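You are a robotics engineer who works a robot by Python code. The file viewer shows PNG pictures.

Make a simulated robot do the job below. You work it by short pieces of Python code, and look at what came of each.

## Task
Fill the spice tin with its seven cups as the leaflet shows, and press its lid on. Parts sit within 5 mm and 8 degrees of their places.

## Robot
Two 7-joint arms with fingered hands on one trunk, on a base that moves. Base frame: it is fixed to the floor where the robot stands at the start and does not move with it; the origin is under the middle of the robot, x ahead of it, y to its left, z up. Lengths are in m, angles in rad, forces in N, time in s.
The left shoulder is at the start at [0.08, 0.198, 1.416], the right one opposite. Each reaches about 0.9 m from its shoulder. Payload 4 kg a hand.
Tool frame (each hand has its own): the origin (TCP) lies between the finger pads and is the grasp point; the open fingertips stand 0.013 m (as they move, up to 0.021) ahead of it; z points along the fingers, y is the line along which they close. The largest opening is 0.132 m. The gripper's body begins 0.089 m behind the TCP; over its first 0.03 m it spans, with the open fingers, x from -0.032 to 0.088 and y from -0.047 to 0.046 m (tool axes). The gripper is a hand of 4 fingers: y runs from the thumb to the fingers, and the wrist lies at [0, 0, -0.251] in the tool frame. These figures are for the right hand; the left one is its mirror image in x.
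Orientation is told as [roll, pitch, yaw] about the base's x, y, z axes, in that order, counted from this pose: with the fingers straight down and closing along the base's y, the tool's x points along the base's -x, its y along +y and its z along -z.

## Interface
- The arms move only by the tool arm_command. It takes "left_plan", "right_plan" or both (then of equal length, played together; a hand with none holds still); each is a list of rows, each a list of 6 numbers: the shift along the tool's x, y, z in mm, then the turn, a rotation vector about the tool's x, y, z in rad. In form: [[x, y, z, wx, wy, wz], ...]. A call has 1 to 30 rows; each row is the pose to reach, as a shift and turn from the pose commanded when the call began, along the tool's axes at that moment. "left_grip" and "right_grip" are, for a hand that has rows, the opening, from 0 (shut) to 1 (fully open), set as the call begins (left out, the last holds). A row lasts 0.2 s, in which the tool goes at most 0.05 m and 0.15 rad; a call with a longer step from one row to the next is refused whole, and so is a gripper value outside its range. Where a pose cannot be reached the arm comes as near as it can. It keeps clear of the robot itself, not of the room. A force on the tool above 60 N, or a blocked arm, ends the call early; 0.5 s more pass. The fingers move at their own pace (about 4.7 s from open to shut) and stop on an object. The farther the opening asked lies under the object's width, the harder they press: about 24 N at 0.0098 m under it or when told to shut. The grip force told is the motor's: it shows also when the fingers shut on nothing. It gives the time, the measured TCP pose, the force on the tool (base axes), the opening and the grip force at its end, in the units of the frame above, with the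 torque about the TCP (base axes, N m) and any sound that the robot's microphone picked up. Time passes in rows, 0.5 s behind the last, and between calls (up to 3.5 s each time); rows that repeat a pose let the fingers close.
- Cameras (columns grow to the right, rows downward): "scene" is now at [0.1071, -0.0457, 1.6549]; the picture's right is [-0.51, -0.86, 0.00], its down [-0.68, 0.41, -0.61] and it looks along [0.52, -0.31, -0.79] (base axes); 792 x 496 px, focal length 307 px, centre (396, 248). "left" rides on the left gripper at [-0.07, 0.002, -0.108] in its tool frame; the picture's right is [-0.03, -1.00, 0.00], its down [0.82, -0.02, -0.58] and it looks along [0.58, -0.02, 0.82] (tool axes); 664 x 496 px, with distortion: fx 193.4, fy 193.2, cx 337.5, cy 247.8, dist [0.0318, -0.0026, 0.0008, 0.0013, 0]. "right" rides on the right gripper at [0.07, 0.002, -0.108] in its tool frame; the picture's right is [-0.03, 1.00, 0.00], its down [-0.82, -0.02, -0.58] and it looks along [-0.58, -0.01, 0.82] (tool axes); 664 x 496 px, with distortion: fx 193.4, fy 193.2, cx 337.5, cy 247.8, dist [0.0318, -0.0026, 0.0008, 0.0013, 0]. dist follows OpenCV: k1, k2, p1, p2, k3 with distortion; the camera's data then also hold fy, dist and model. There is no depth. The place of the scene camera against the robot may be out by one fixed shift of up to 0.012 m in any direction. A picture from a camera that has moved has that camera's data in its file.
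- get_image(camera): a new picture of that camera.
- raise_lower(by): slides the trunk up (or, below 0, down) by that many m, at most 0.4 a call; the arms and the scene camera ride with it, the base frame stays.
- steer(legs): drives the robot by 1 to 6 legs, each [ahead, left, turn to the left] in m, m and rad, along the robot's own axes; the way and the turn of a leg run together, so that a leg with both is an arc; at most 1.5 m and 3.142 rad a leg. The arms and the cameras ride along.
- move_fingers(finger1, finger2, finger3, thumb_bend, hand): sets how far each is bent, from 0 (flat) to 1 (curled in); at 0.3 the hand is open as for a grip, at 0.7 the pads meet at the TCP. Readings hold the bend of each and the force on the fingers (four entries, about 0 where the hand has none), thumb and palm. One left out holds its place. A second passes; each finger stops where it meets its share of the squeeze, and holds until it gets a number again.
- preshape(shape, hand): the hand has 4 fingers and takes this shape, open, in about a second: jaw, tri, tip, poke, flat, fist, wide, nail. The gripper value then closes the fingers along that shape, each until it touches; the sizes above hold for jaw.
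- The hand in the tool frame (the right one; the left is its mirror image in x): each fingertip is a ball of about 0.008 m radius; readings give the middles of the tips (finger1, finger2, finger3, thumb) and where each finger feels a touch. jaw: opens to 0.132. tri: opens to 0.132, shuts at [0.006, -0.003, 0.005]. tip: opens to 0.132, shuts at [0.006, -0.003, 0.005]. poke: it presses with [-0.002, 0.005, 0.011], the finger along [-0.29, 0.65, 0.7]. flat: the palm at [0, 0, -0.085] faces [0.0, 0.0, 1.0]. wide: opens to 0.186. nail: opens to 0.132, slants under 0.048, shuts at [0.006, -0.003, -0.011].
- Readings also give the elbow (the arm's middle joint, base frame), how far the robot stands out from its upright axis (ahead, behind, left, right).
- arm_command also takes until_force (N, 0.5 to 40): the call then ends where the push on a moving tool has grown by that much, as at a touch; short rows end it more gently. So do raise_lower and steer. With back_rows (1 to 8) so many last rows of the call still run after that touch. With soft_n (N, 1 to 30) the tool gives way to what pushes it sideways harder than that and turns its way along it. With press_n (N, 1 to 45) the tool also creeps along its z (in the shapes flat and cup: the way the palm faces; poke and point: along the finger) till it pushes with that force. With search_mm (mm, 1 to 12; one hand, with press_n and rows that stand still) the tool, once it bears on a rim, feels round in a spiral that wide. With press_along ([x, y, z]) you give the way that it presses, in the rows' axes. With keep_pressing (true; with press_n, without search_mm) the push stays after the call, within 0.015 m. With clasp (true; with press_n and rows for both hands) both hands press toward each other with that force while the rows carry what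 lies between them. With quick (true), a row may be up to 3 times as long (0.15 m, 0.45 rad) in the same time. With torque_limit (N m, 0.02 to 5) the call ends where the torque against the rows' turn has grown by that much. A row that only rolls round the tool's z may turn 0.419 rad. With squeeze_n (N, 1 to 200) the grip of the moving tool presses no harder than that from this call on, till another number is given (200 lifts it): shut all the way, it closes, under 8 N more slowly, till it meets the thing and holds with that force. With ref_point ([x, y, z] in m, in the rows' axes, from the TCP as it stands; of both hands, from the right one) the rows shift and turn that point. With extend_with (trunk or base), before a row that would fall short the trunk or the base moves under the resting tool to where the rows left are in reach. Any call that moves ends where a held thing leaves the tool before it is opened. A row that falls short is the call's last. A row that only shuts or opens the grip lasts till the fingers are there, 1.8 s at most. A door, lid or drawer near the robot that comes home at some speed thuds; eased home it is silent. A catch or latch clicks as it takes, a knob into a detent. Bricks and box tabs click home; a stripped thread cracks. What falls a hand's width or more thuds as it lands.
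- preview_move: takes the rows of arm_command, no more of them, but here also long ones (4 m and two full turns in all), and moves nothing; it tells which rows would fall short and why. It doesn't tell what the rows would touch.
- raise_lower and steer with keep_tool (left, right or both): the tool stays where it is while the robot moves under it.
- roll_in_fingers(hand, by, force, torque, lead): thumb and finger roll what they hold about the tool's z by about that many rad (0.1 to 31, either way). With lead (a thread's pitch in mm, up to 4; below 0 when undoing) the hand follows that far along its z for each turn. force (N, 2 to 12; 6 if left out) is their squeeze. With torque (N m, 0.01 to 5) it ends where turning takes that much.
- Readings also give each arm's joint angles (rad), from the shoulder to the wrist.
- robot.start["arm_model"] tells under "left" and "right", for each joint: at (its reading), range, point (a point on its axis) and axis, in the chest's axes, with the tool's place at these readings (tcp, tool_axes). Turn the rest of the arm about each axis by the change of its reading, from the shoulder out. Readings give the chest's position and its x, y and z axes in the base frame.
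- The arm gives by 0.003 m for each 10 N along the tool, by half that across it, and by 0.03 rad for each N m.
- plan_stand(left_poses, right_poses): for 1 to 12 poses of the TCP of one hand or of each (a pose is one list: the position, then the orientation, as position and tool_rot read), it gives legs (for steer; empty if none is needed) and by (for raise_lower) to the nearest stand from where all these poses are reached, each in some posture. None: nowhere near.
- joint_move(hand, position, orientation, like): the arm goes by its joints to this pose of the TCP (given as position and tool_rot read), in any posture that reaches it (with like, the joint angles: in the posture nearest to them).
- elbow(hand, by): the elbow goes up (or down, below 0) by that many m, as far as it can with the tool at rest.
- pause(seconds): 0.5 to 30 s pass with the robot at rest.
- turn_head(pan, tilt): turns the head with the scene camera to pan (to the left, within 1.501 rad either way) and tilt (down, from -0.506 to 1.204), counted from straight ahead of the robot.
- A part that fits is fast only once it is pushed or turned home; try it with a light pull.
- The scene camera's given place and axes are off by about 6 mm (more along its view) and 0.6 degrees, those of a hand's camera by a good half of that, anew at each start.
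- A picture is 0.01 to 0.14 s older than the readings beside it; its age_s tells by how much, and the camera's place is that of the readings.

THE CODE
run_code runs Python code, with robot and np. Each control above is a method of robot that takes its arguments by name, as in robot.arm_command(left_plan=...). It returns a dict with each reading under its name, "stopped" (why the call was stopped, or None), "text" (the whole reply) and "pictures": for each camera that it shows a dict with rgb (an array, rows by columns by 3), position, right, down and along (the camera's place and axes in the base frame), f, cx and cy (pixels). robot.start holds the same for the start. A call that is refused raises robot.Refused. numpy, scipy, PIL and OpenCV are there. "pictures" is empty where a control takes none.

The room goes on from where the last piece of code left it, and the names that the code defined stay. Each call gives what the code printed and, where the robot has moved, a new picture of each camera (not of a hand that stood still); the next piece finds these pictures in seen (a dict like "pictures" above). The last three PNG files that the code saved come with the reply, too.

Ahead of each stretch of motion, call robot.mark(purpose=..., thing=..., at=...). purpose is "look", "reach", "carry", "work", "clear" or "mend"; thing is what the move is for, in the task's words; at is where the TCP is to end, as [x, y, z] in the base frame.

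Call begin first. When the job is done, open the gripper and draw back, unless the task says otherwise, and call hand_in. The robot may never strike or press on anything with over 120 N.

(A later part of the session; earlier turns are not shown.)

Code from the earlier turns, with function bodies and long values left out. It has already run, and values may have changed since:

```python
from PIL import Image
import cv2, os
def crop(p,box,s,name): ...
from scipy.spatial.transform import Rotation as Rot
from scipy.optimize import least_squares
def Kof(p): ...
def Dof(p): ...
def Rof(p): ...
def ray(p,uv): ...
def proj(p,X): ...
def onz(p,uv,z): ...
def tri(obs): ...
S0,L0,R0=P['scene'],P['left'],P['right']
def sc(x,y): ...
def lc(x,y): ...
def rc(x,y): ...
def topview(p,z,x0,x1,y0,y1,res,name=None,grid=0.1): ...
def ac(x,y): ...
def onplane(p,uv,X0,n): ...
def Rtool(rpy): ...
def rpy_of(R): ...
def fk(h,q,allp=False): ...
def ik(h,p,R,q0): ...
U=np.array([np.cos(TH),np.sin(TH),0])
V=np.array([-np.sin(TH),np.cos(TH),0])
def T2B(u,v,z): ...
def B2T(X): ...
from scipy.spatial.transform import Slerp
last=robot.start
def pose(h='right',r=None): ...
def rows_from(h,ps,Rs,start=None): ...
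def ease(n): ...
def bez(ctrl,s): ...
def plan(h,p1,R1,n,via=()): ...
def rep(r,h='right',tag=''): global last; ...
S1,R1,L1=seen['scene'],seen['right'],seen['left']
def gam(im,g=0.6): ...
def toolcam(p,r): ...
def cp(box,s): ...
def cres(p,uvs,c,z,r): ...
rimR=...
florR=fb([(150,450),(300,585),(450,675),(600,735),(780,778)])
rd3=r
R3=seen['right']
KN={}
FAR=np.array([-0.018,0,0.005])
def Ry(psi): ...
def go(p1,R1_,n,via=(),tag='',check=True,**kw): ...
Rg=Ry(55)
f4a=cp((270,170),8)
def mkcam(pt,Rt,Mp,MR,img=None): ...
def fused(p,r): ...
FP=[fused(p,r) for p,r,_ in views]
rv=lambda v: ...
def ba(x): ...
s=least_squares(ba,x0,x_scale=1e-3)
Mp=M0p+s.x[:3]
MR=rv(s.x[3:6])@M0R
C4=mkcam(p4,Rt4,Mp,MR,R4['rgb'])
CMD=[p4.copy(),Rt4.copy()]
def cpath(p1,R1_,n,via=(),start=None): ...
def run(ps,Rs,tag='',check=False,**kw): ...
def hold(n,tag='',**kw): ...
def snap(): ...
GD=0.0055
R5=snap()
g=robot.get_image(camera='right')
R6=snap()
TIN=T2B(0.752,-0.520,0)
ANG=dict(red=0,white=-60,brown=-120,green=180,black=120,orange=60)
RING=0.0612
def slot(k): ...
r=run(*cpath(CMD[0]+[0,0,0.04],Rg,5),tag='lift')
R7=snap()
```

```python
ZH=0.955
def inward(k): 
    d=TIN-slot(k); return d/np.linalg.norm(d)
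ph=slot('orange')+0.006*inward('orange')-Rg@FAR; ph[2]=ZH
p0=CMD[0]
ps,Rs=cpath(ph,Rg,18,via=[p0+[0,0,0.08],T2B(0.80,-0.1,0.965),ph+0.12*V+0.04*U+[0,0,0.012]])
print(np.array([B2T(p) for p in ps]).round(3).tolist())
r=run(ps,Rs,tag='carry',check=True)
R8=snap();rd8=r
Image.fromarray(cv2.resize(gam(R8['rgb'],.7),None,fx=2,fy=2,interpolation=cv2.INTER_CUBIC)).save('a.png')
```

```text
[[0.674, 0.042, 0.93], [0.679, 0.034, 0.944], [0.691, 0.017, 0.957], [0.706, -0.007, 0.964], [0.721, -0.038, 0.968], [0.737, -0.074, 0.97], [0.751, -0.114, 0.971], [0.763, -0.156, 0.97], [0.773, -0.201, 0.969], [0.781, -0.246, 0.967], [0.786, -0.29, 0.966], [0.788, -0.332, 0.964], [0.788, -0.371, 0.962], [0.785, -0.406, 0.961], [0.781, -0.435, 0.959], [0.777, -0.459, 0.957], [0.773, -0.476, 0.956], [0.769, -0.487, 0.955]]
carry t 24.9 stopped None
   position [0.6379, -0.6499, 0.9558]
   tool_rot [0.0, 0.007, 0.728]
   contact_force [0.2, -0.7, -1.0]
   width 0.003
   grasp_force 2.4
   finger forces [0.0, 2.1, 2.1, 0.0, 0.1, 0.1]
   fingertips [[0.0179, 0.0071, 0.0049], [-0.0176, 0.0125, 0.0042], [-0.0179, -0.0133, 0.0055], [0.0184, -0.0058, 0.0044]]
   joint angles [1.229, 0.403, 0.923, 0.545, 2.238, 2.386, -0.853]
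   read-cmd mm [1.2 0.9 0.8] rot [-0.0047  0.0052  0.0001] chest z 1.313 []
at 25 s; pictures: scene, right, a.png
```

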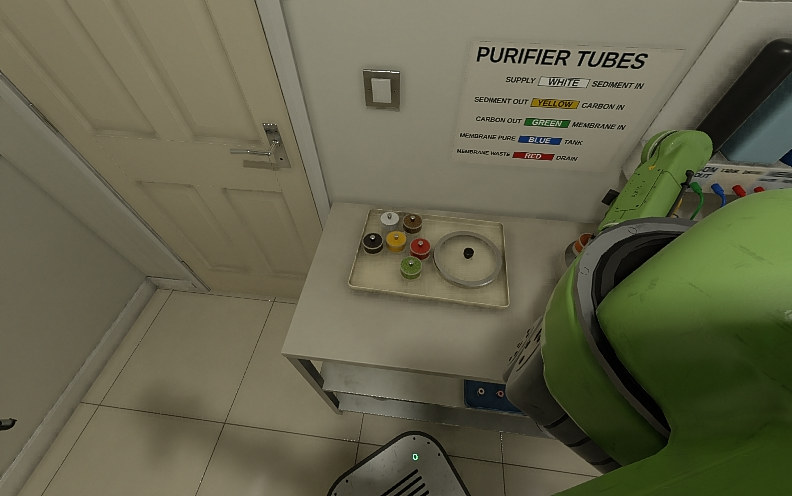

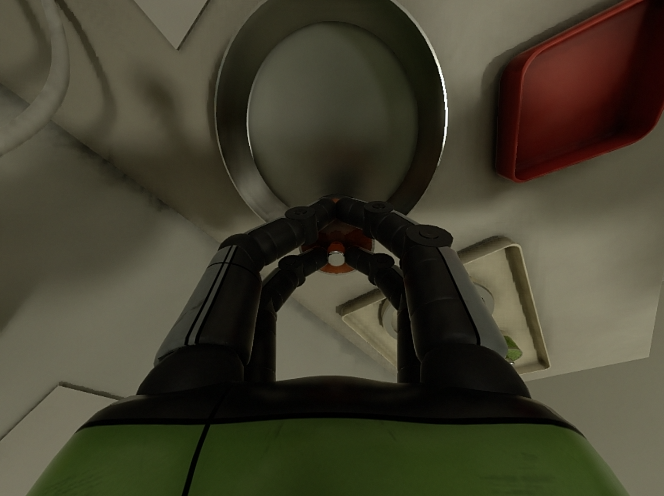

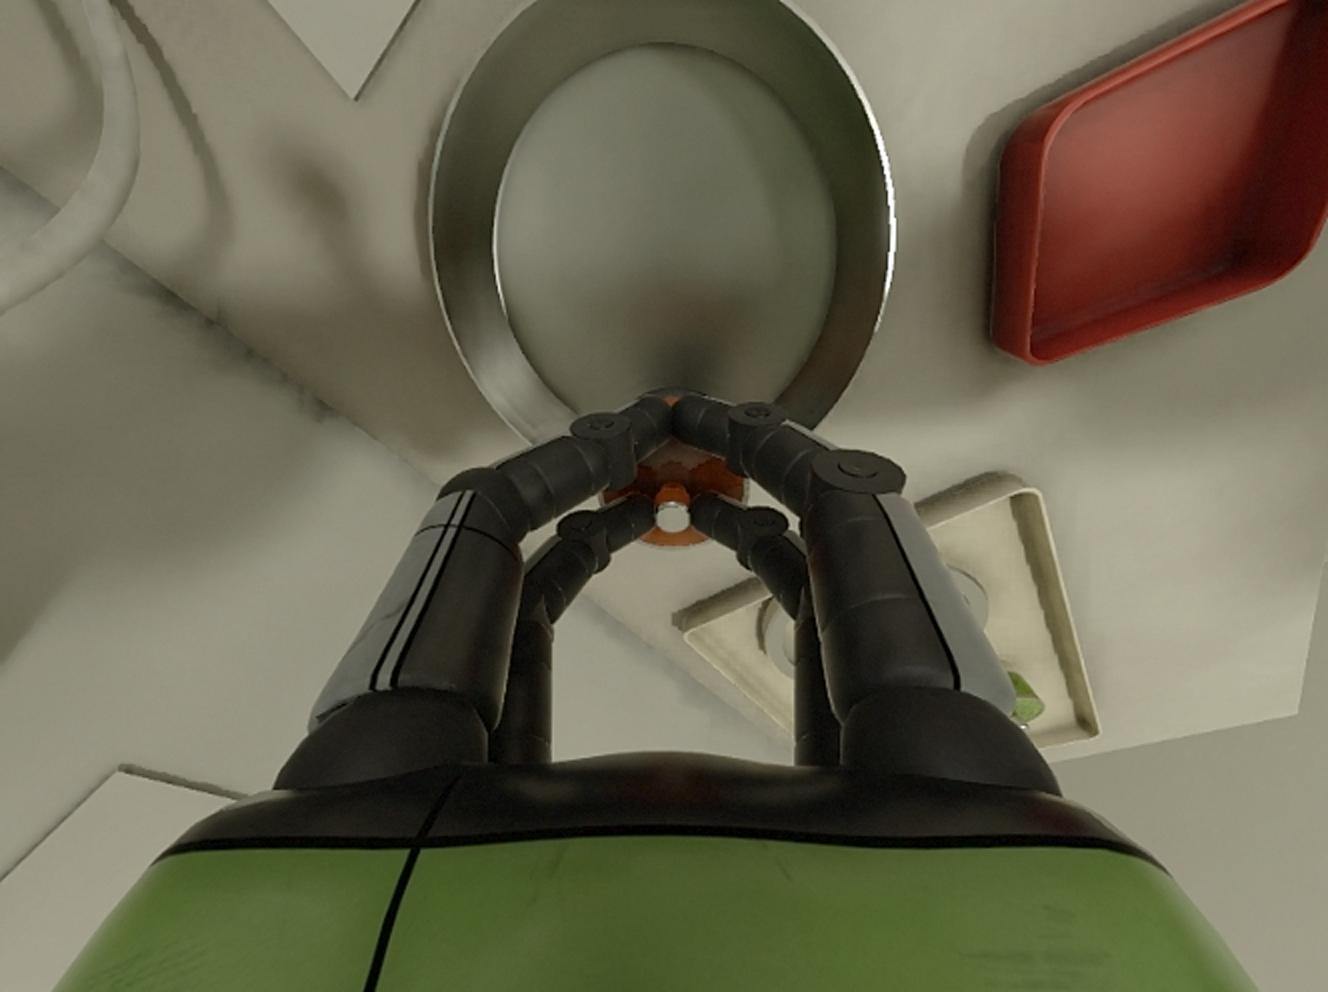

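```python
from scipy.ndimage import map_coordinates, gaussian_filter
def cam_of(p,r):
    pt,Rt=fused(p,r); return mkcam(pt,Rt,Mp,MR,p['rgb']),pt,Rt
C8,p8,Rt8=cam_of(R8,rd8); print(p8,pose()[0],CMD[0])
f8=cp((0,0),2)
rim8=f8([(520,10),(462,95),(433,200),(440,285),(480,390),(520,435),(830,415),(872,335),(891,230),(878,140),(835,55),(795,8)])
flo8=f8([(660,42),(570,80),(515,155),(497,245),(515,335),(560,398),(800,372),(828,300),(836,240),(800,130),(740,68)])
r=least_squares(lambda x:np.r_[cres(C8,rim8,x[:2],x[2],x[3]),cres(C8,flo8,x[:2],0.828,x[4])],[0.61,-0.68,0.89,0.092,0.092]); print(r.x,B2T(r.x[:3]),r.fun.round(1))
C1=mkcam(FP[0][0]+s.x[21:24],rv(s.x[24:27])@FP[0][1],Mp,MR,R1['rgb'])
r=least_squares(lambda x:np.r_[cres(C8,rim8,x[:2],x[2],x[3]),cres(C8,flo8,x[:2],x[5],x[4]),0.4*cres(C1,rimR,x[:2],x[2],x[3]),0.3*cres(C1,florR,x[:2],x[5],x[4])],[0.61,-0.68,0.89,0.092,0.092,0.828]); print(r.x,B2T(r.x[:3]),r.fun.round(1))
tinfit=r.x
crop(gam(R8['rgb'],.6),(200,0,465,285),4,'a.png')
def polar(C,c,z,r0,r1,name,g=.6):
    a=np.radians(np.arange(0,360,0.25)); rr=np.arange(r0,r1,0.0001)
    A,RR=np.meshgrid(a,rr); W=np.r_[c[:2],z]+RR.reshape(-1,1)*(np.cos(A).reshape(-1,1)*U+np.sin(A).reshape(-1,1)*V)
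    uv=proj(C,W).reshape(*A.shape,2).astype(np.float32)
    im=cv2.remap(gam(C['rgb'],g),uv[...,0],uv[...,1],cv2.INTER_CUBIC)
    for q in np.arange(np.ceil(r0*200)/200,r1,0.005):
        y=int(round((q-r0)*1e4)); im[y,::12]=(0,255,255); cv2.putText(im,'%.0f'%(q*1000),(2,y-2),0,0.4,(255,255,0))
    Image.fromarray(im).save(name)
polar(C8,tinfit,tinfit[2],0.08,0.105,'b.png'); polar(C8,tinfit,tinfit[5],0.08,0.105,'c.png')
```

```text
[ 0.638  -0.6499  0.9557] [ 0.6379 -0.6499  0.9558] [ 0.6367 -0.6508  0.955 ]
[ 0.6133 -0.676   0.8883  0.089   0.0883] [ 0.7523 -0.5168  0.8883] [ 0.6 -0.3 -0.  -0.6  0.8  0.   0.3 -1.  -0.4 -0.  -0.   0.6  1.2 -0.1 -0.5 -0.5  0.2 -0.4  1.3 -0.8  0.3 -0.8 -0.1]
[ 0.6141 -0.6755  0.8836  0.0915  0.0896  0.825 ] [ 0.753  -0.5162  0.8836] [ 0.6 -0.4 -0.1 -0.7  0.7 -0.1  0.3 -1.  -0.4  0.  -0.   0.6  1.6  0.2 -0.4 -0.6 -0.2 -1.   1.  -0.8  0.4 -0.5  0.3 -0.9 -0.6 -0.3  0.1  0.7  0.5  0.9  0.9
  0.7  0.3 -0.8 -0.4 -1.4  0.3  0.9  0.3  0.4]
at 25 s; pictures: a.png, b.png, c.png
```

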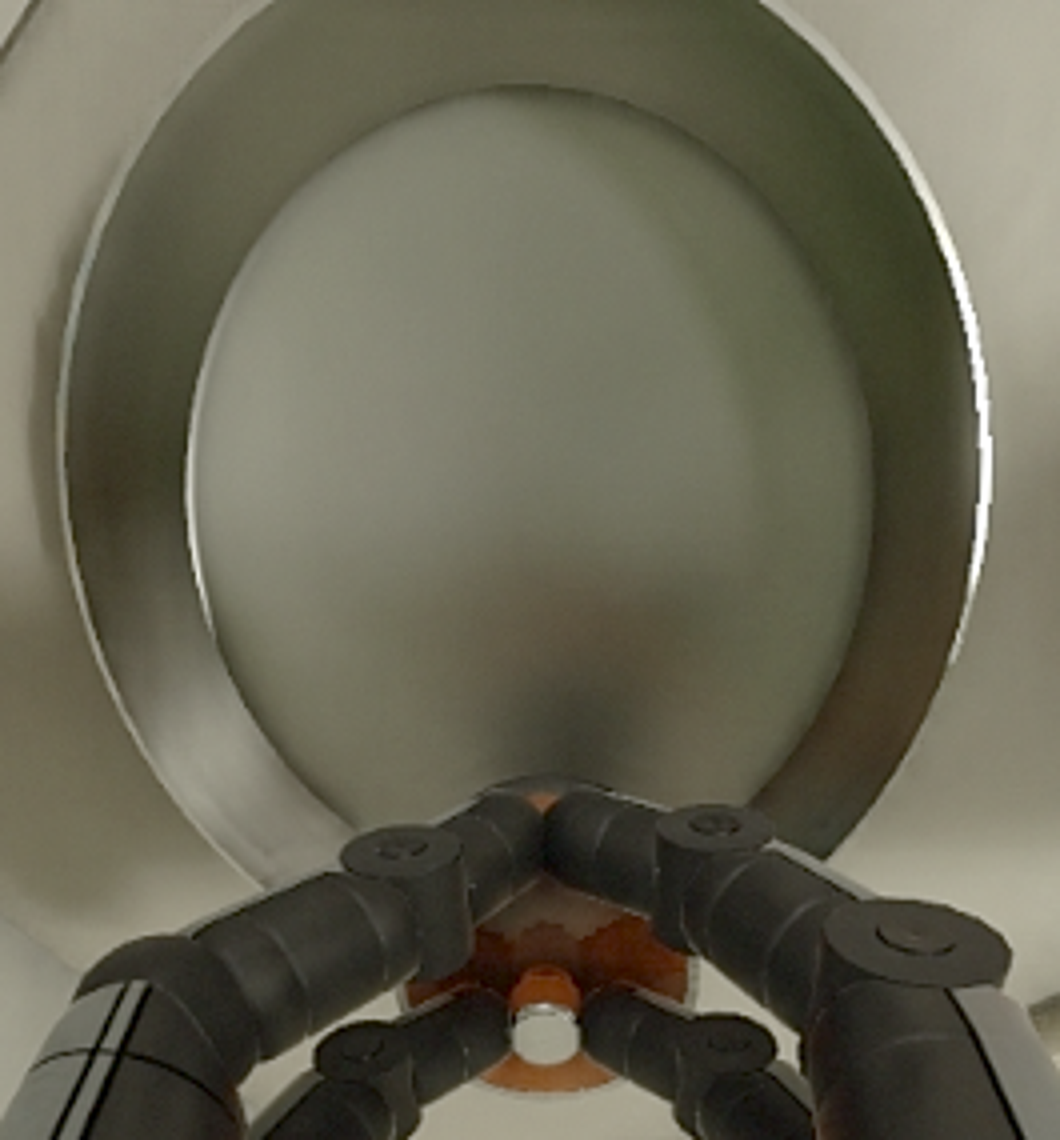

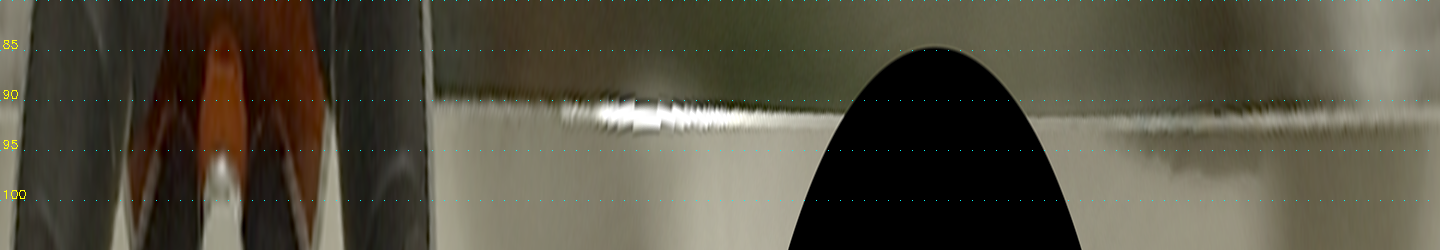

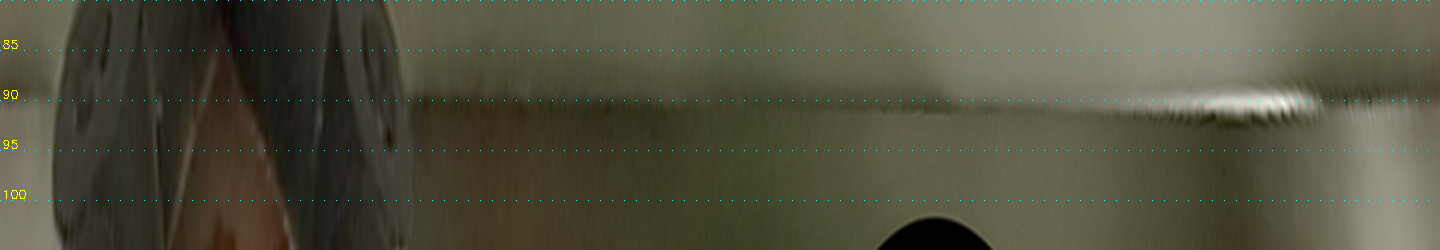

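```python
MASK=np.ones((496,664),np.uint8)
cv2.fillPoly(MASK,[np.array([(0,496),(60,420),(135,380),(175,260),(215,228),(280,197),(318,186),(352,186),(396,195),(456,222),(490,250),(530,385),(600,420),(664,496)])],0)
MASK[:2]=0;MASK[:,:2]=0;MASK[:,-2:]=0
def edges(C,c,z,R,w=0.003,sign=1,mask=MASK,n=180,chan=None,thr=4):
    g=C['rgb'].astype(float).mean(2) if chan is None else chan
    rr=np.arange(R-w,R+w,0.0001); out=[]
    for a in np.linspace(0,2*np.pi,n,endpoint=False):
        uv=proj(C,np.r_[c[:2],z]+rr[:,None]*np.array([np.cos(a),np.sin(a),0]))
        iu=np.round(uv).astype(int)
        if (iu<1).any() or (iu[:,0]>662).any() or (iu[:,1]>494).any(): continue
        if mask is not None and not mask[iu[:,1],iu[:,0]].all(): continue
        v=gaussian_filter(map_coordinates(g,[uv[:,1],uv[:,0]],order=1),4,mode='nearest'); d=sign*np.gradient(v)*10
        i=d.argmax()
        if d[i]>thr and 2<i<len(rr)-3: out.append(uv[i])
    return np.array(out)
def backz(C,uvs,z):
    q=cv2.undistortPoints(np.array(uvs,float)[:,None],Kof(C),Dof(C))[:,0]
    d=np.c_[q,np.ones(len(q))]@Rof(C).T; o=C['position']; return o+d*((z-o[2])/d[:,2:3])
def fitc(C,c,z,R,fixR=False,w=0.003,**kw):
    c=np.array(c[:2])
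    for it in range(3):
        e=edges(C,c,z,R,w=w if it==0 else min(w,0.002),**kw); X=backz(C,e,z)[:,:2]
        r=least_squares(lambda x:(np.linalg.norm(X-x[:2]/1000,axis=1)-(R if fixR else x[2]/1000))*1000,np.r_[c,R]*1000,loss='soft_l1',f_scale=0.2)
        c=r.x[:2]/1000; R=R if fixR else r.x[2]/1000
    return c,R,len(e),float(np.median(np.abs(r.fun)).round(2))
for z in (0.882,0.885,0.888): print('rim',z,fitc(C8,tinfit,z,0.091))
for z in (0.825,0.828): print('floor',z,fitc(C8,tinfit,z,0.09,sign=-1,thr=1.5))
# cup in R5 (tool frame, z down)
T5=mkcam(np.zeros(3),np.eye(3),Mp,MR,R5['rgb'])
rim5=f4a([(205,590),(232,485),(320,375),(420,332),(520,320),(630,340),(720,400),(790,490),(817,580)])
in5=f4a([(228,590),(262,482),(380,382),(520,358),(660,392),(765,490),(797,580),(700,772),(610,814),(510,827),(420,815),(350,785)])
bot5=f4a([(340,255),(420,208),(520,189),(620,210),(700,260)])
k5=f4a([(513,722)])[0]
for zk in(-0.0005,0.001):
    c=onz(T5,k5,zk)[:2]
    r=least_squares(lambda x:np.r_[cres(T5,rim5,c,x[0],x[1]),cres(T5,bot5,c,x[2],x[1]),cres(T5,in5,c,x[3],x[4])],[0.015,0.029,0.05,0.015,0.027]); print(zk,c,r.x,r.fun.round(1))
```

```text
rim 0.882 (array([ 0.614 , -0.6762]), np.float64(0.09159317564316917), 86, 0.1)
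rim 0.885 (array([ 0.6135, -0.6764]), np.float64(0.09006911026087194), 86, 0.09)
rim 0.888 (array([ 0.613 , -0.6767]), np.float64(0.08854502125295922), 86, 0.09)
floor 0.825 (array([ 0.6153, -0.6758]), np.float64(0.09044263460775676), 110, 0.4)
floor 0.828 (array([ 0.615, -0.676]), np.float64(0.08932685303419813), 110, 0.41)
-0.0005 [-0.017  -0.0021] [0.018  0.0294 0.0509 0.0155 0.0272] [ 0.8 -0.1  0.4  0.3  0.3  0.2 -0.7 -0.9 -0.2 -0.  -0.   0.2 -0.  -0.2  0.2  0.1  0.3  0.  -0.  -0.4 -0.3 -0.1 -0.2 -0.1  0.2  0.2]
0.001 [-0.0182 -0.0021] [0.0198 0.0298 0.0531 0.0172 0.0276] [ 0.8 -0.1  0.4  0.3  0.3  0.2 -0.7 -0.9 -0.2 -0.  -0.   0.2 -0.  -0.2  0.2  0.1  0.3  0.  -0.  -0.4 -0.3 -0.1 -0.2 -0.1  0.2  0.2]
at 25 s; pictures: none, as the robot has not moved
```

```python
TIN=np.array([0.6142,-0.6762,0]); RING=0.061
HELD=np.array([-0.0175,-0.0004,0.0])
pd=slot('orange')+0.005*inward('orange')-Rg@HELD; pd[2]=0.884
off=p8-CMD[0]; print(off)
pc=pd-off*[1,1,0]
r=run(*cpath(pc,Rg,9,via=[pc+[0,0,0.06]]),tag='lower',until_force=4)
R9=snap();rd9=r; C9,p9,Rt9=cam_of(R9,rd9); print(p9,pd)
for z in (0.879,0.882,0.885): print('rim',z,fitc(C9,TIN,z,0.0916-(z-.882)*.8))
for z in (0.822,0.825,0.828): print('floor',z,fitc(C9,TIN,z,0.0905-(z-.825)*.5,sign=-1,thr=1.5))
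crop(gam(R9['rgb'],.6),(140,0,540,300),3,'a.png')
```

```text
[0.0013 0.0009 0.0007]
lower t 28.2 stopped None
   position [0.6371, -0.6446, 0.885]
   tool_rot [0.004, 0.005, 0.728]
   contact_force [-0.4, -0.3, -1.0]
   width 0.003
   grasp_force 3.1
   finger forces [0.0, 2.1, 2.1, 0.1, 0.0, 0.0]
   fingertips [[0.0179, 0.0071, 0.0049], [-0.0176, 0.0125, 0.0042], [-0.0179, -0.0133, 0.0055], [0.0184, -0.0058, 0.0044]]
   joint angles [1.222, 0.387, 0.74, 0.623, 2.37, 2.185, -0.714]
   read-cmd mm [-0.9  3.1  1. ] rot [-0.0003  0.0064  0.0001] chest z 1.313 []
[ 0.6379 -0.6448  0.8858] [ 0.6393 -0.6468  0.884 ]
rim 0.879 (array([ 0.6138, -0.6752]), np.float64(0.09498495617705431), 62, 0.1)
rim 0.882 (array([ 0.6131, -0.6755]), np.float64(0.09247744444857985), 62, 0.1)
rim 0.885 (array([ 0.6124, -0.6759]), np.float64(0.08996655854478447), 62, 0.02)
floor 0.822 (array([ 0.6135, -0.6754]), np.float64(0.09217567005223415), 74, 0.1)
floor 0.825 (array([ 0.6131, -0.6756]), np.float64(0.09056735361590489), 73, 0.1)
floor 0.828 (array([ 0.6126, -0.6759]), np.float64(0.08893053410853181), 74, 0.11)
at 28 s; pictures: scene, right, a.png
```

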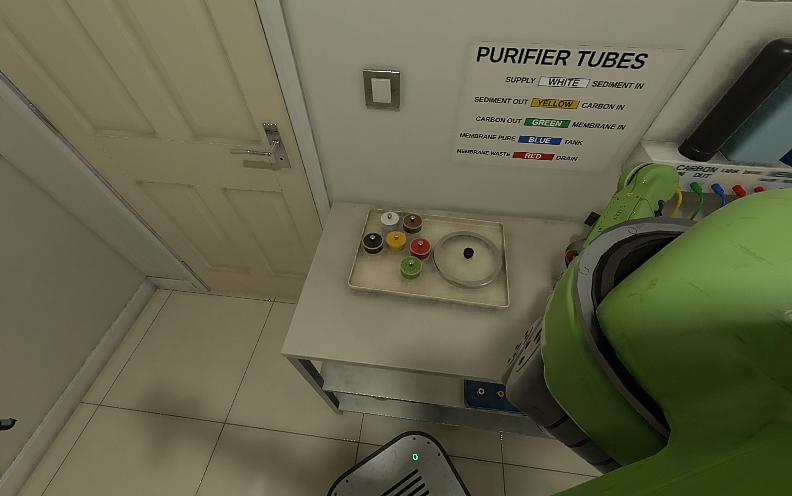

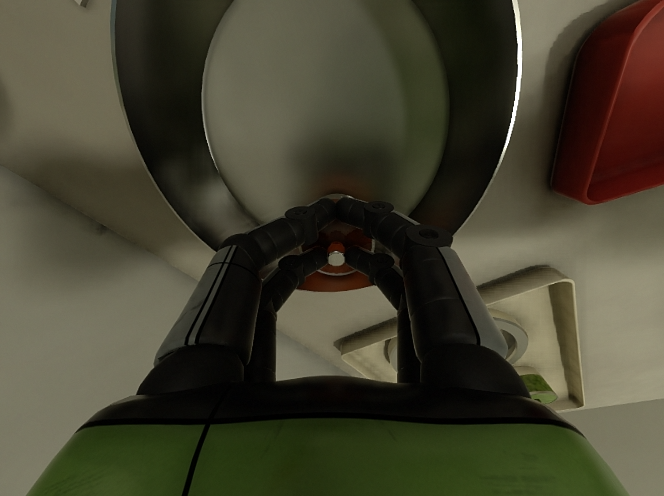

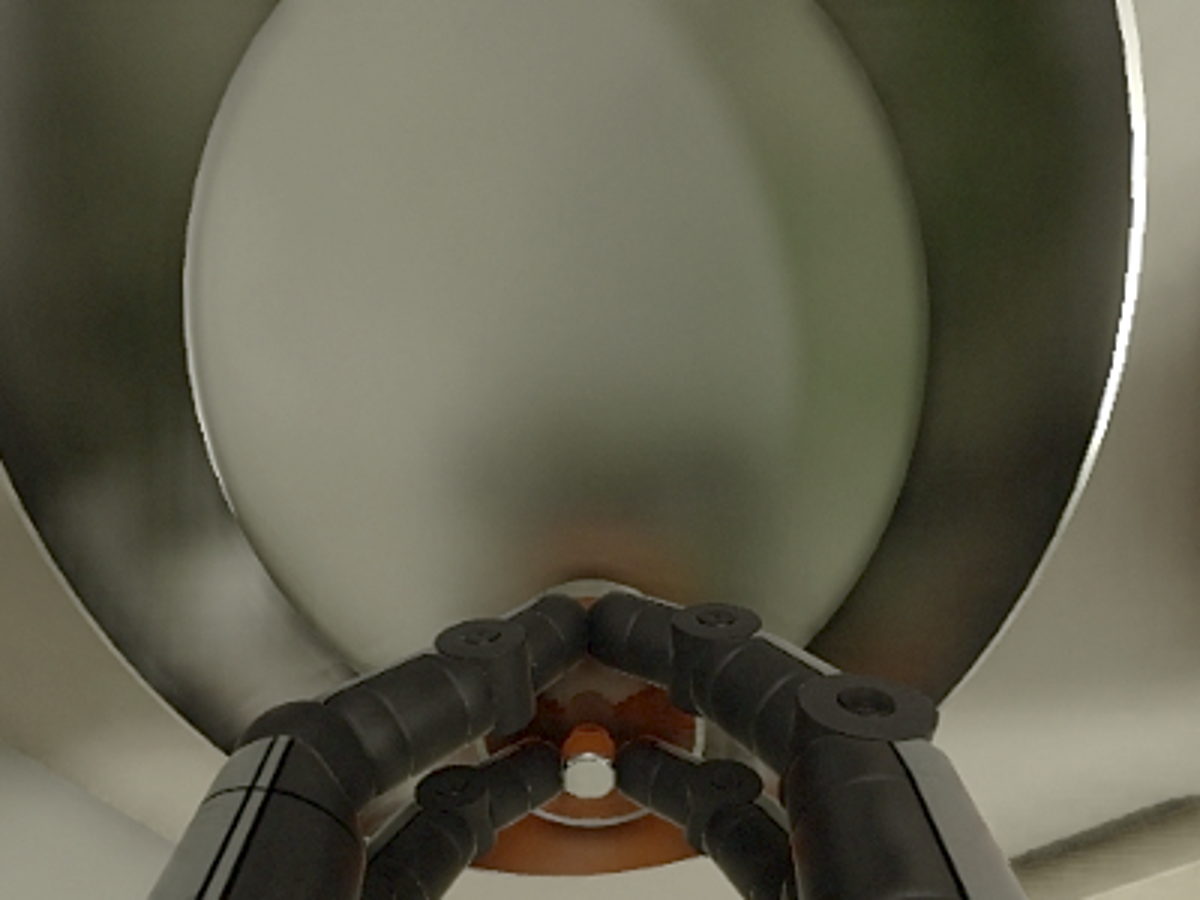

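```python
def line_dir(C,a,b,z,w=5):
    g=gaussian_filter(C['rgb'].astype(float),(1,1,0)); a=np.array(a,float);b=np.array(b,float); d=(b-a)/np.linalg.norm(b-a); nn=np.array([-d[1],d[0]]); out=[]
    t=np.arange(-w,w,0.1)
    for s_ in np.linspace(0.03,0.97,40):
        uv=a+s_*(b-a)+t[:,None]*nn
        v=np.stack([gaussian_filter(map_coordinates(g[...,k],[uv[:,1],uv[:,0]],order=1,mode='nearest'),5) for k in range(3)],1)
        out.append(uv[np.linalg.norm(np.gradient(v,axis=0),axis=1).argmax()])
    X=backz(C,out,z)[:,:2]; m=X.mean(0); e=np.linalg.svd(X-m)[2][0]; a0=np.arctan2(e[1],e[0])
    r=least_squares(lambda x:((X-m)@[-np.sin(x[0]),np.cos(x[0])]-x[1])*1000,[a0,0],loss='cauchy',f_scale=0.7)
    return round((r.x[0]+np.pi/4)%(np.pi/2)-np.pi/4,4),np.median(abs(r.fun)).round(2),B2T(np.r_[m,z])
print(line_dir(C1,(522,0),(421,198),0.823))
print(line_dir(C4,(643,0),(625,215),0.823),line_dir(C4,(625,215),(495,254),0.823))
C3=cam_of(R3,rd3)[0]; print(line_dir(C3,(470,4),(315,245),0.823))
C0=cam_of(R0,robot.start)[0]; print(line_dir(C0,(235,215),(440,249),0.823),line_dir(C0,(0,262),(110,274),0.823))
print(line_dir(C8,(136,0),(177,49),0.823),line_dir(C8,(178,49),(208,0),0.823))
```

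```text
(np.float64(-0.2537), np.float64(1.44), array([0.6029, 0.2582, 0.823 ]))
(np.float64(-0.2142), np.float64(0.08), array([0.4501, 0.1323, 0.823 ])) (np.float64(-0.5048), np.float64(2.83), array([0.5015, 0.2331, 0.823 ]))
(np.float64(-0.2115), np.float64(0.11), array([0.6493, 0.2555, 0.823 ]))
(np.float64(-0.2193), np.float64(0.13), array([ 0.4483, -0.2626,  0.823 ])) (np.float64(-0.241), np.float64(0.2), array([ 0.6268, -0.7352,  0.823 ]))
(np.float64(-0.2409), np.float64(0.04), array([ 0.8168, -0.6714,  0.823 ])) (np.float64(-0.2381), np.float64(0.02), array([ 0.7922, -0.6552,  0.823 ]))
at 28 s; pictures: none, as the robot has not moved
```

```python
ZR=0.885; ZF=0.826; RIN=0.090; RING=0.0603
TIN=np.array([0.6126,-0.6758,0])
cur=p9+Rt9@(HELD+[0,0,0.03]); d=slot('orange')-cur; d[2]=0; print(d)
p0=CMD[0].copy()
ps=[p0+d*0.6-[0,0,0.002],p0+d-[0,0,0.004],p0+d-[0,0,0.006],p0+d-[0,0,0.0075],p0+d-[0,0,0.009]]
r=run(ps,[Rg]*len(ps),tag='set',until_force=2.5)
R10=snap();rd10=r; C10,p10,Rt10=cam_of(R10,rd10); print(p10,r['right_touch'])
for z in (0.882,0.885): print('rim',z,fitc(C10,TIN,z,0.0925-(z-.882)*.8))
for z in (0.825,0.828): print('floor',z,fitc(C10,TIN,z,0.0905-(z-.825)*.5,sign=-1,thr=1.5))
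crop(gam(R10['rgb'],.6),(270,170,430,310),8,'a.png')
```

```text
[0.0029 0.0016 0.    ]
set t 29.8 stopped None
   position [0.6413, -0.6439, 0.8795]
   tool_rot [0.001, 0.005, 0.729]
   contact_force [1.0, -1.3, 0.8]
   width 0.0038
   grasp_force 2.9
   finger forces [0.1, 2.3, 2.9, 0.0, 0.0, 0.0]
   fingertips [[0.0184, 0.0071, 0.0035], [-0.0178, 0.0122, 0.0047], [-0.0179, -0.0133, 0.0055], [0.0184, -0.0058, 0.0044]]
   joint angles [1.216, 0.396, 0.714, 0.627, 2.388, 2.157, -0.691]
   read-cmd mm [0.4 2.2 4.5] rot [-0.0026  0.0044  0.0011] chest z 1.3131 []
[ 0.6414 -0.6444  0.8794] [None, [-0.0169, 0.0052, 0.0053], [-0.0185, -0.0078, 0.0047], None]
rim 0.882 (array([ 0.6135, -0.6763]), np.float64(0.09264022351952134), 59, 0.01)
rim 0.885 (array([ 0.6128, -0.6767]), np.float64(0.08996799225559986), 59, 0.01)
floor 0.825 (array([ 0.613 , -0.6767]), np.float64(0.09041348718775265), 79, 0.12)
floor 0.828 (array([ 0.6125, -0.6769]), np.float64(0.08870032107018343), 79, 0.12)
at 30 s; pictures: scene, right, a.png
```

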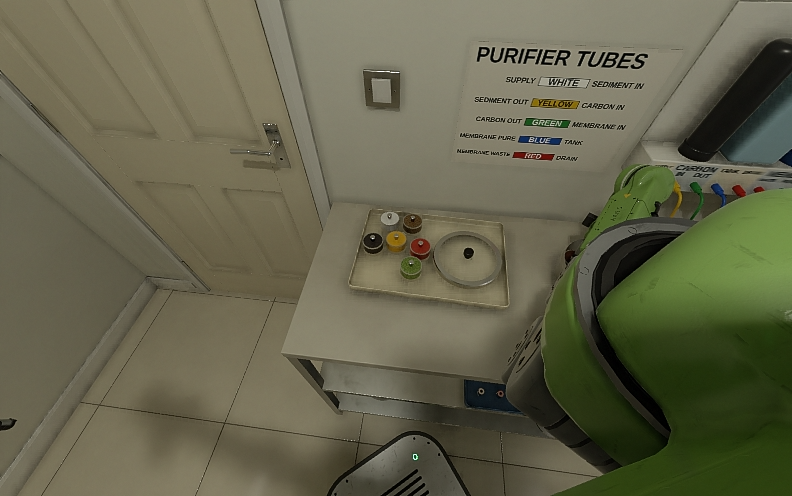

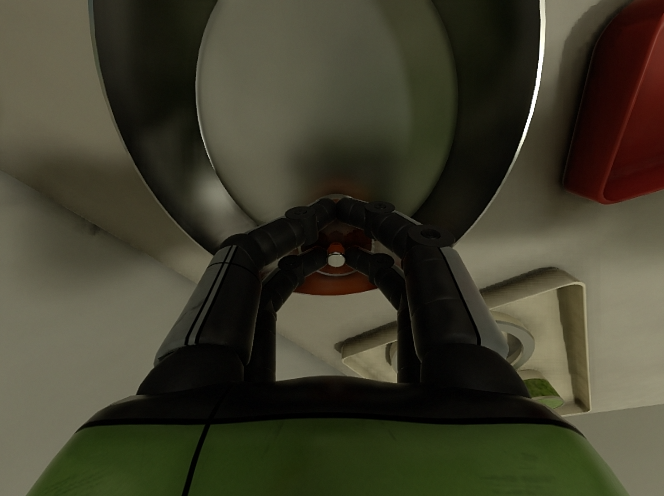

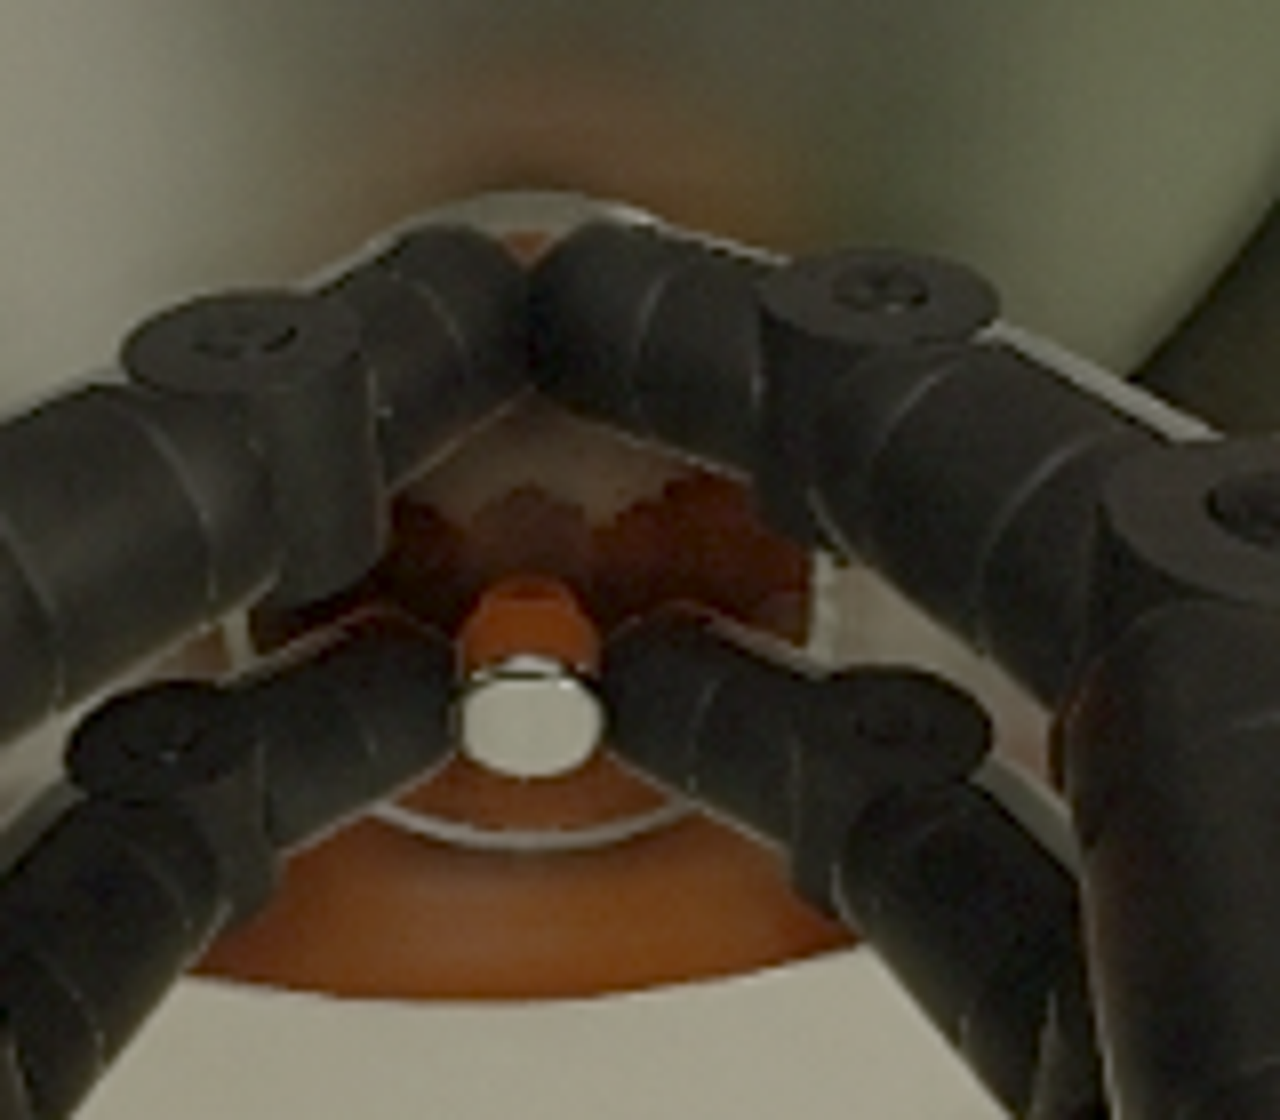

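```python
robot.mark(purpose="clear",thing="orange cup",at=list(map(float,CMD[0]+[0,0,0.05])))
r=hold(1,tag='open',right_grip=0.19)
assert abs(r['right_fingertips'][1][1])>0.018 and max(r['right_finger forces'])<0.5
def to_cup(k,psi,pair,n=17,zc=0.945):
    global Rg,PAIR
    Rg=Ry(psi);PAIR=pair
    pt=KN[k]+[0,0,0.02]-Rg@pair
    p0=CMD[0].copy(); R_0=CMD[1]
    robot.mark(purpose="reach",thing=k+" cup",at=list(map(float,pt-[0,0,0.02+GD])))
    up=[p0+[0,0,0.008],p0+[0,0,0.022]]
    a=p0.copy();a[2]=zc+0.03; b=pt.copy();b[2]=zc+0.01
    s_=ease(n); s_=0.8*s_+0.2*np.sin(np.arange(1,n+1)/n*np.pi/2)
    ps=list(bez([up[-1],a,a,b,b,pt],s_)); Rs=list(Slerp([0,1],Rot.from_matrix([R_0,Rg]))(np.clip(ease(n),0,1)).as_matrix())
    ps=up+ps;Rs=[R_0]*2+Rs
    print(np.array([B2T(p) for p in ps]).round(3).tolist())
    return run(ps,Rs,tag='to '+k,check=True)
r=to_cup('red',0,FAR)
def hoverlook(k):
    global Ch,ph_,Rh
    p=snap(); Ch,ph_,Rh=cam_of(p,last)
    uv=proj(Ch,KN[k])[0]; print('pred',(uv-[270,130]+.5)*8-.5,'fused',ph_)
    crop(gam(p['rgb'],.7),(270,130,410,290),8,'a.png')
hoverlook('red')
```

```text
open t 30.9 stopped None
   position [0.6408, -0.6438, 0.879]
   tool_rot [0.001, 0.005, 0.729]
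   contact_force [-0.7, -0.4, 2.2]
   width 0.0278
   grasp_force 0.0
   finger forces [0.1, 1.4, 0.2, 0.1, 0.1, 0.1]
   fingertips [[0.0181, 0.0215, 0.0058], [-0.0176, 0.0206, 0.0053], [-0.0183, -0.0216, 0.0051], [0.0184, -0.0213, 0.005]]
   joint angles [1.218, 0.396, 0.714, 0.627, 2.388, 2.159, -0.693]
   read-cmd mm [-0.1  2.3  4. ] rot [-0.0026  0.0044  0.0011] chest z 1.313 []
Traceback (most recent call last):
  File "code30", line 4, in <module>
    assert abs(r['right_fingertips'][1][1])>0.018 and max(r['right_finger forces'])<0.5
           ^^^^^^^^^^^^^^^^^^^^^^^^^^^^^^^^^^^^^^^^^^^^^^^^^^^^^^^^^^^^^^^^^^^^^^^^^^^^
AssertionError
at 31 s; pictures: scene, right
```

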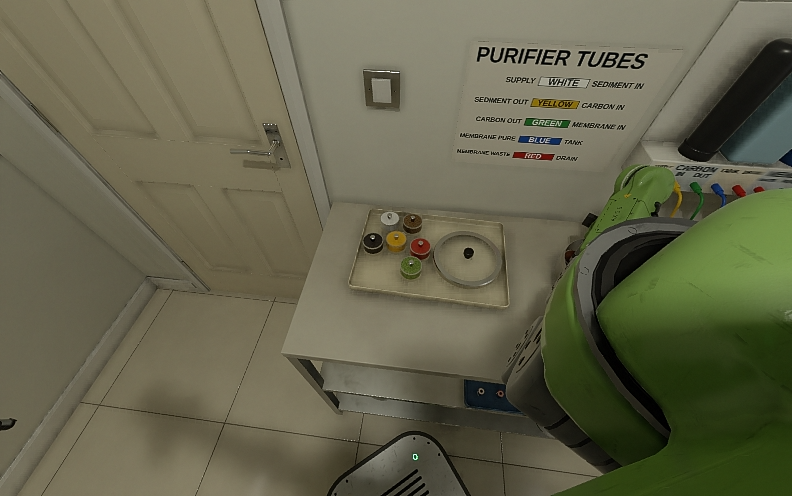

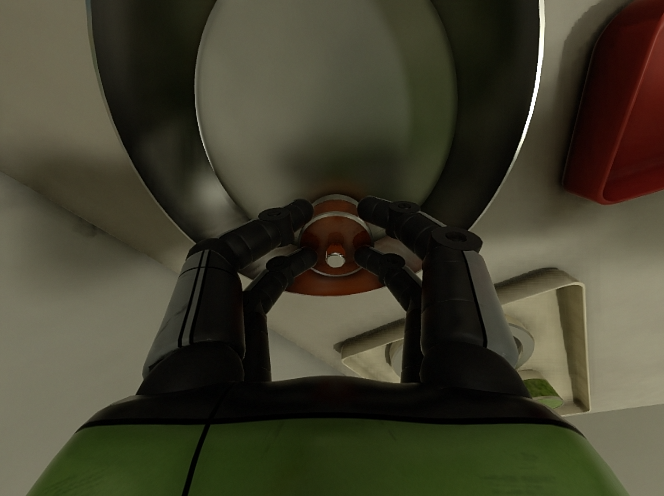

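```python
print(last['right_touch'])
R11=seen['right'];rd11=last;C11,p11,Rt11=cam_of(R11,rd11)
print(p11,fitc(C11,TIN,0.885,0.09))
crop(gam(R11['rgb'],.6),(250,170,430,310),7,'a.png')
```

```text
[None, [-0.0198, 0.0192, 0.0141], None, None]
[ 0.6409 -0.6443  0.879 ] (array([ 0.6128, -0.6767]), np.float64(0.08992131497629603), 59, 0.01)
at 31 s; pictures: a.png
```

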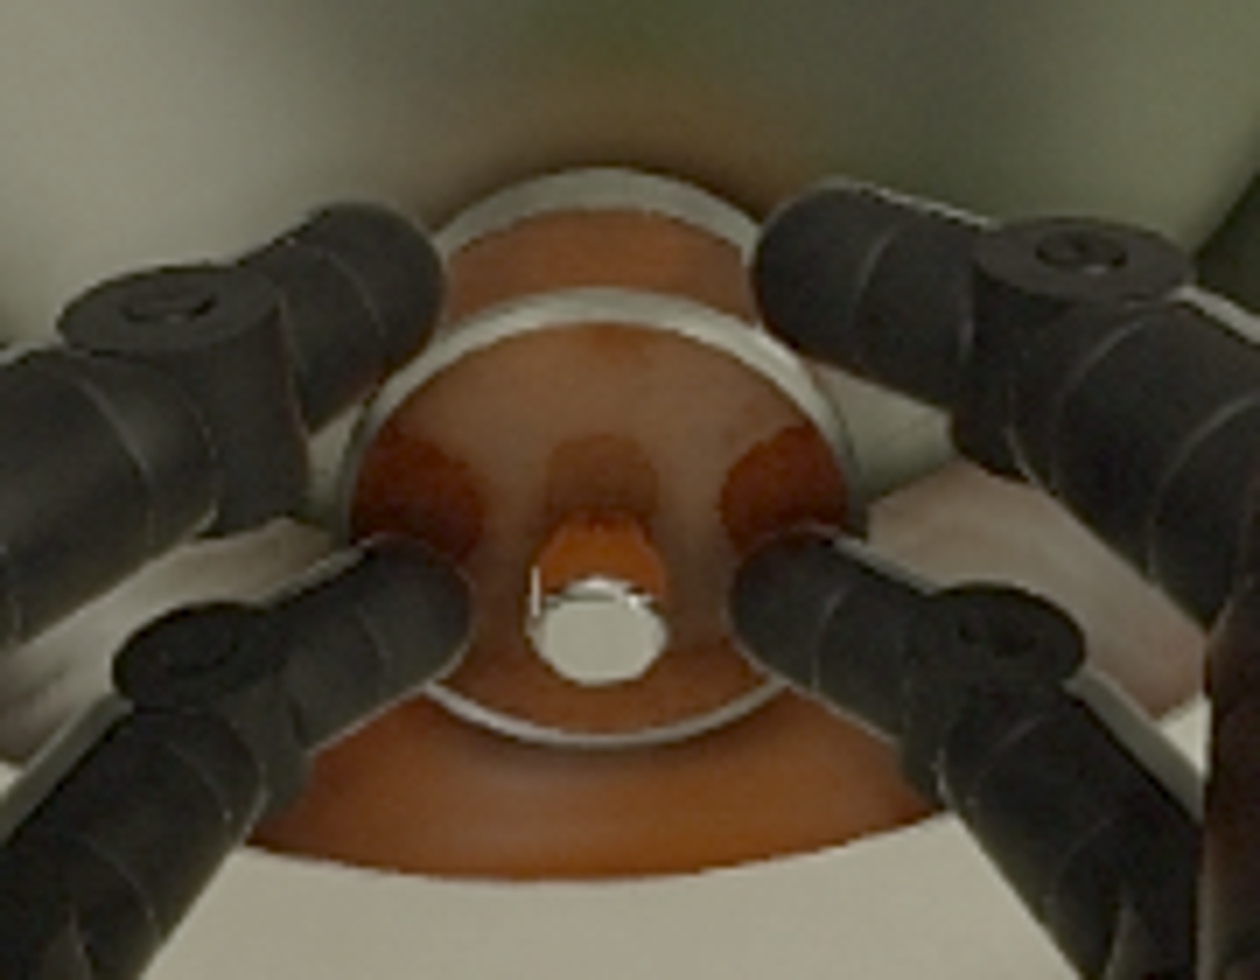

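```python
GD=0.0045
def to_cup(k,psi,pair,n=17,zc=0.94,**kw):
    global Rg,PAIR
    Rg=Ry(psi);PAIR=pair
    pt=KN[k]+[0,0,0.016]-Rg@pair
    p0=CMD[0].copy(); R_0=CMD[1]
    robot.mark(purpose="reach",thing=k+" cup",at=list(map(float,pt-[0,0,0.016+GD])))
    up=[p0+[0,0,0.010],p0+[0,0,0.028]]
    a=p0.copy();a[2]=zc+0.02; b=pt.copy();b[2]=zc
    s_=ease(n); s_=0.85*s_+0.15*np.sin(np.arange(1,n+1)/n*np.pi/2)
    ps=list(bez([up[-1],a,a,b,b,pt+[0,0,0.004]],s_)); Rs=list(Slerp([0,1],Rot.from_matrix([R_0,Rg]))(np.clip(ease(n),0,1)).as_matrix())
    ps=up+ps+[pt];Rs=[R_0]*2+Rs+[Rg]
    print(np.array([B2T(p) for p in ps]).round(3).tolist())
    return run(ps,Rs,tag='to '+k,check=True,**kw)
r=to_cup('red',0,FAR)
def hoverlook(k):
    global Ch,ph_,Rh
    p=snap(); Ch,ph_,Rh=cam_of(p,last)
    uv=proj(Ch,KN[k])[0]; print('pred',(uv-[270,150]+.5)*8-.5,'fused',ph_)
    crop(gam(p['rgb'],.7),(270,150,410,290),8,'a.png')
hoverlook('red')
```

```text
[[0.772, -0.481, 0.885], [0.772, -0.481, 0.903], [0.772, -0.481, 0.918], [0.772, -0.47, 0.934], [0.771, -0.446, 0.943], [0.77, -0.417, 0.947], [0.768, -0.384, 0.948], [0.767, -0.349, 0.949], [0.765, -0.311, 0.948], [0.763, -0.273, 0.947], [0.762, -0.234, 0.946], [0.76, -0.196, 0.944], [0.759, -0.16, 0.941], [0.757, -0.127, 0.938], [0.756, -0.098, 0.935], [0.755, -0.074, 0.93], [0.754, -0.055, 0.924], [0.754, -0.046, 0.913], [0.754, -0.045, 0.904], [0.754, -0.045, 0.9]]
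to red t 35.8 stopped None
   position [0.7221, -0.2129, 0.9017]
   tool_rot [-0.002, 0.002, -0.228]
   contact_force [1.0, -0.6, -0.2]
   width 0.0245
   grasp_force 0.0
   finger forces [0.0, 0.0, 0.1, 0.0, 0.1, 0.1]
   fingertips [[0.0179, 0.0198, 0.0049], [-0.0179, 0.0212, 0.005], [-0.0185, -0.0199, 0.0048], [0.0175, -0.0209, 0.0058]]
   joint angles [0.328, 0.126, 0.714, 1.143, 2.058, 2.621, 0.822]
   read-cmd mm [-1.2  4.2  1.8] rot [-0.0015  0.0024  0.004 ] chest z 1.3161 []
pred [499.8086 759.64  ] fused [ 0.7225 -0.2129  0.9016]
at 36 s; pictures: scene, right, a.png
```

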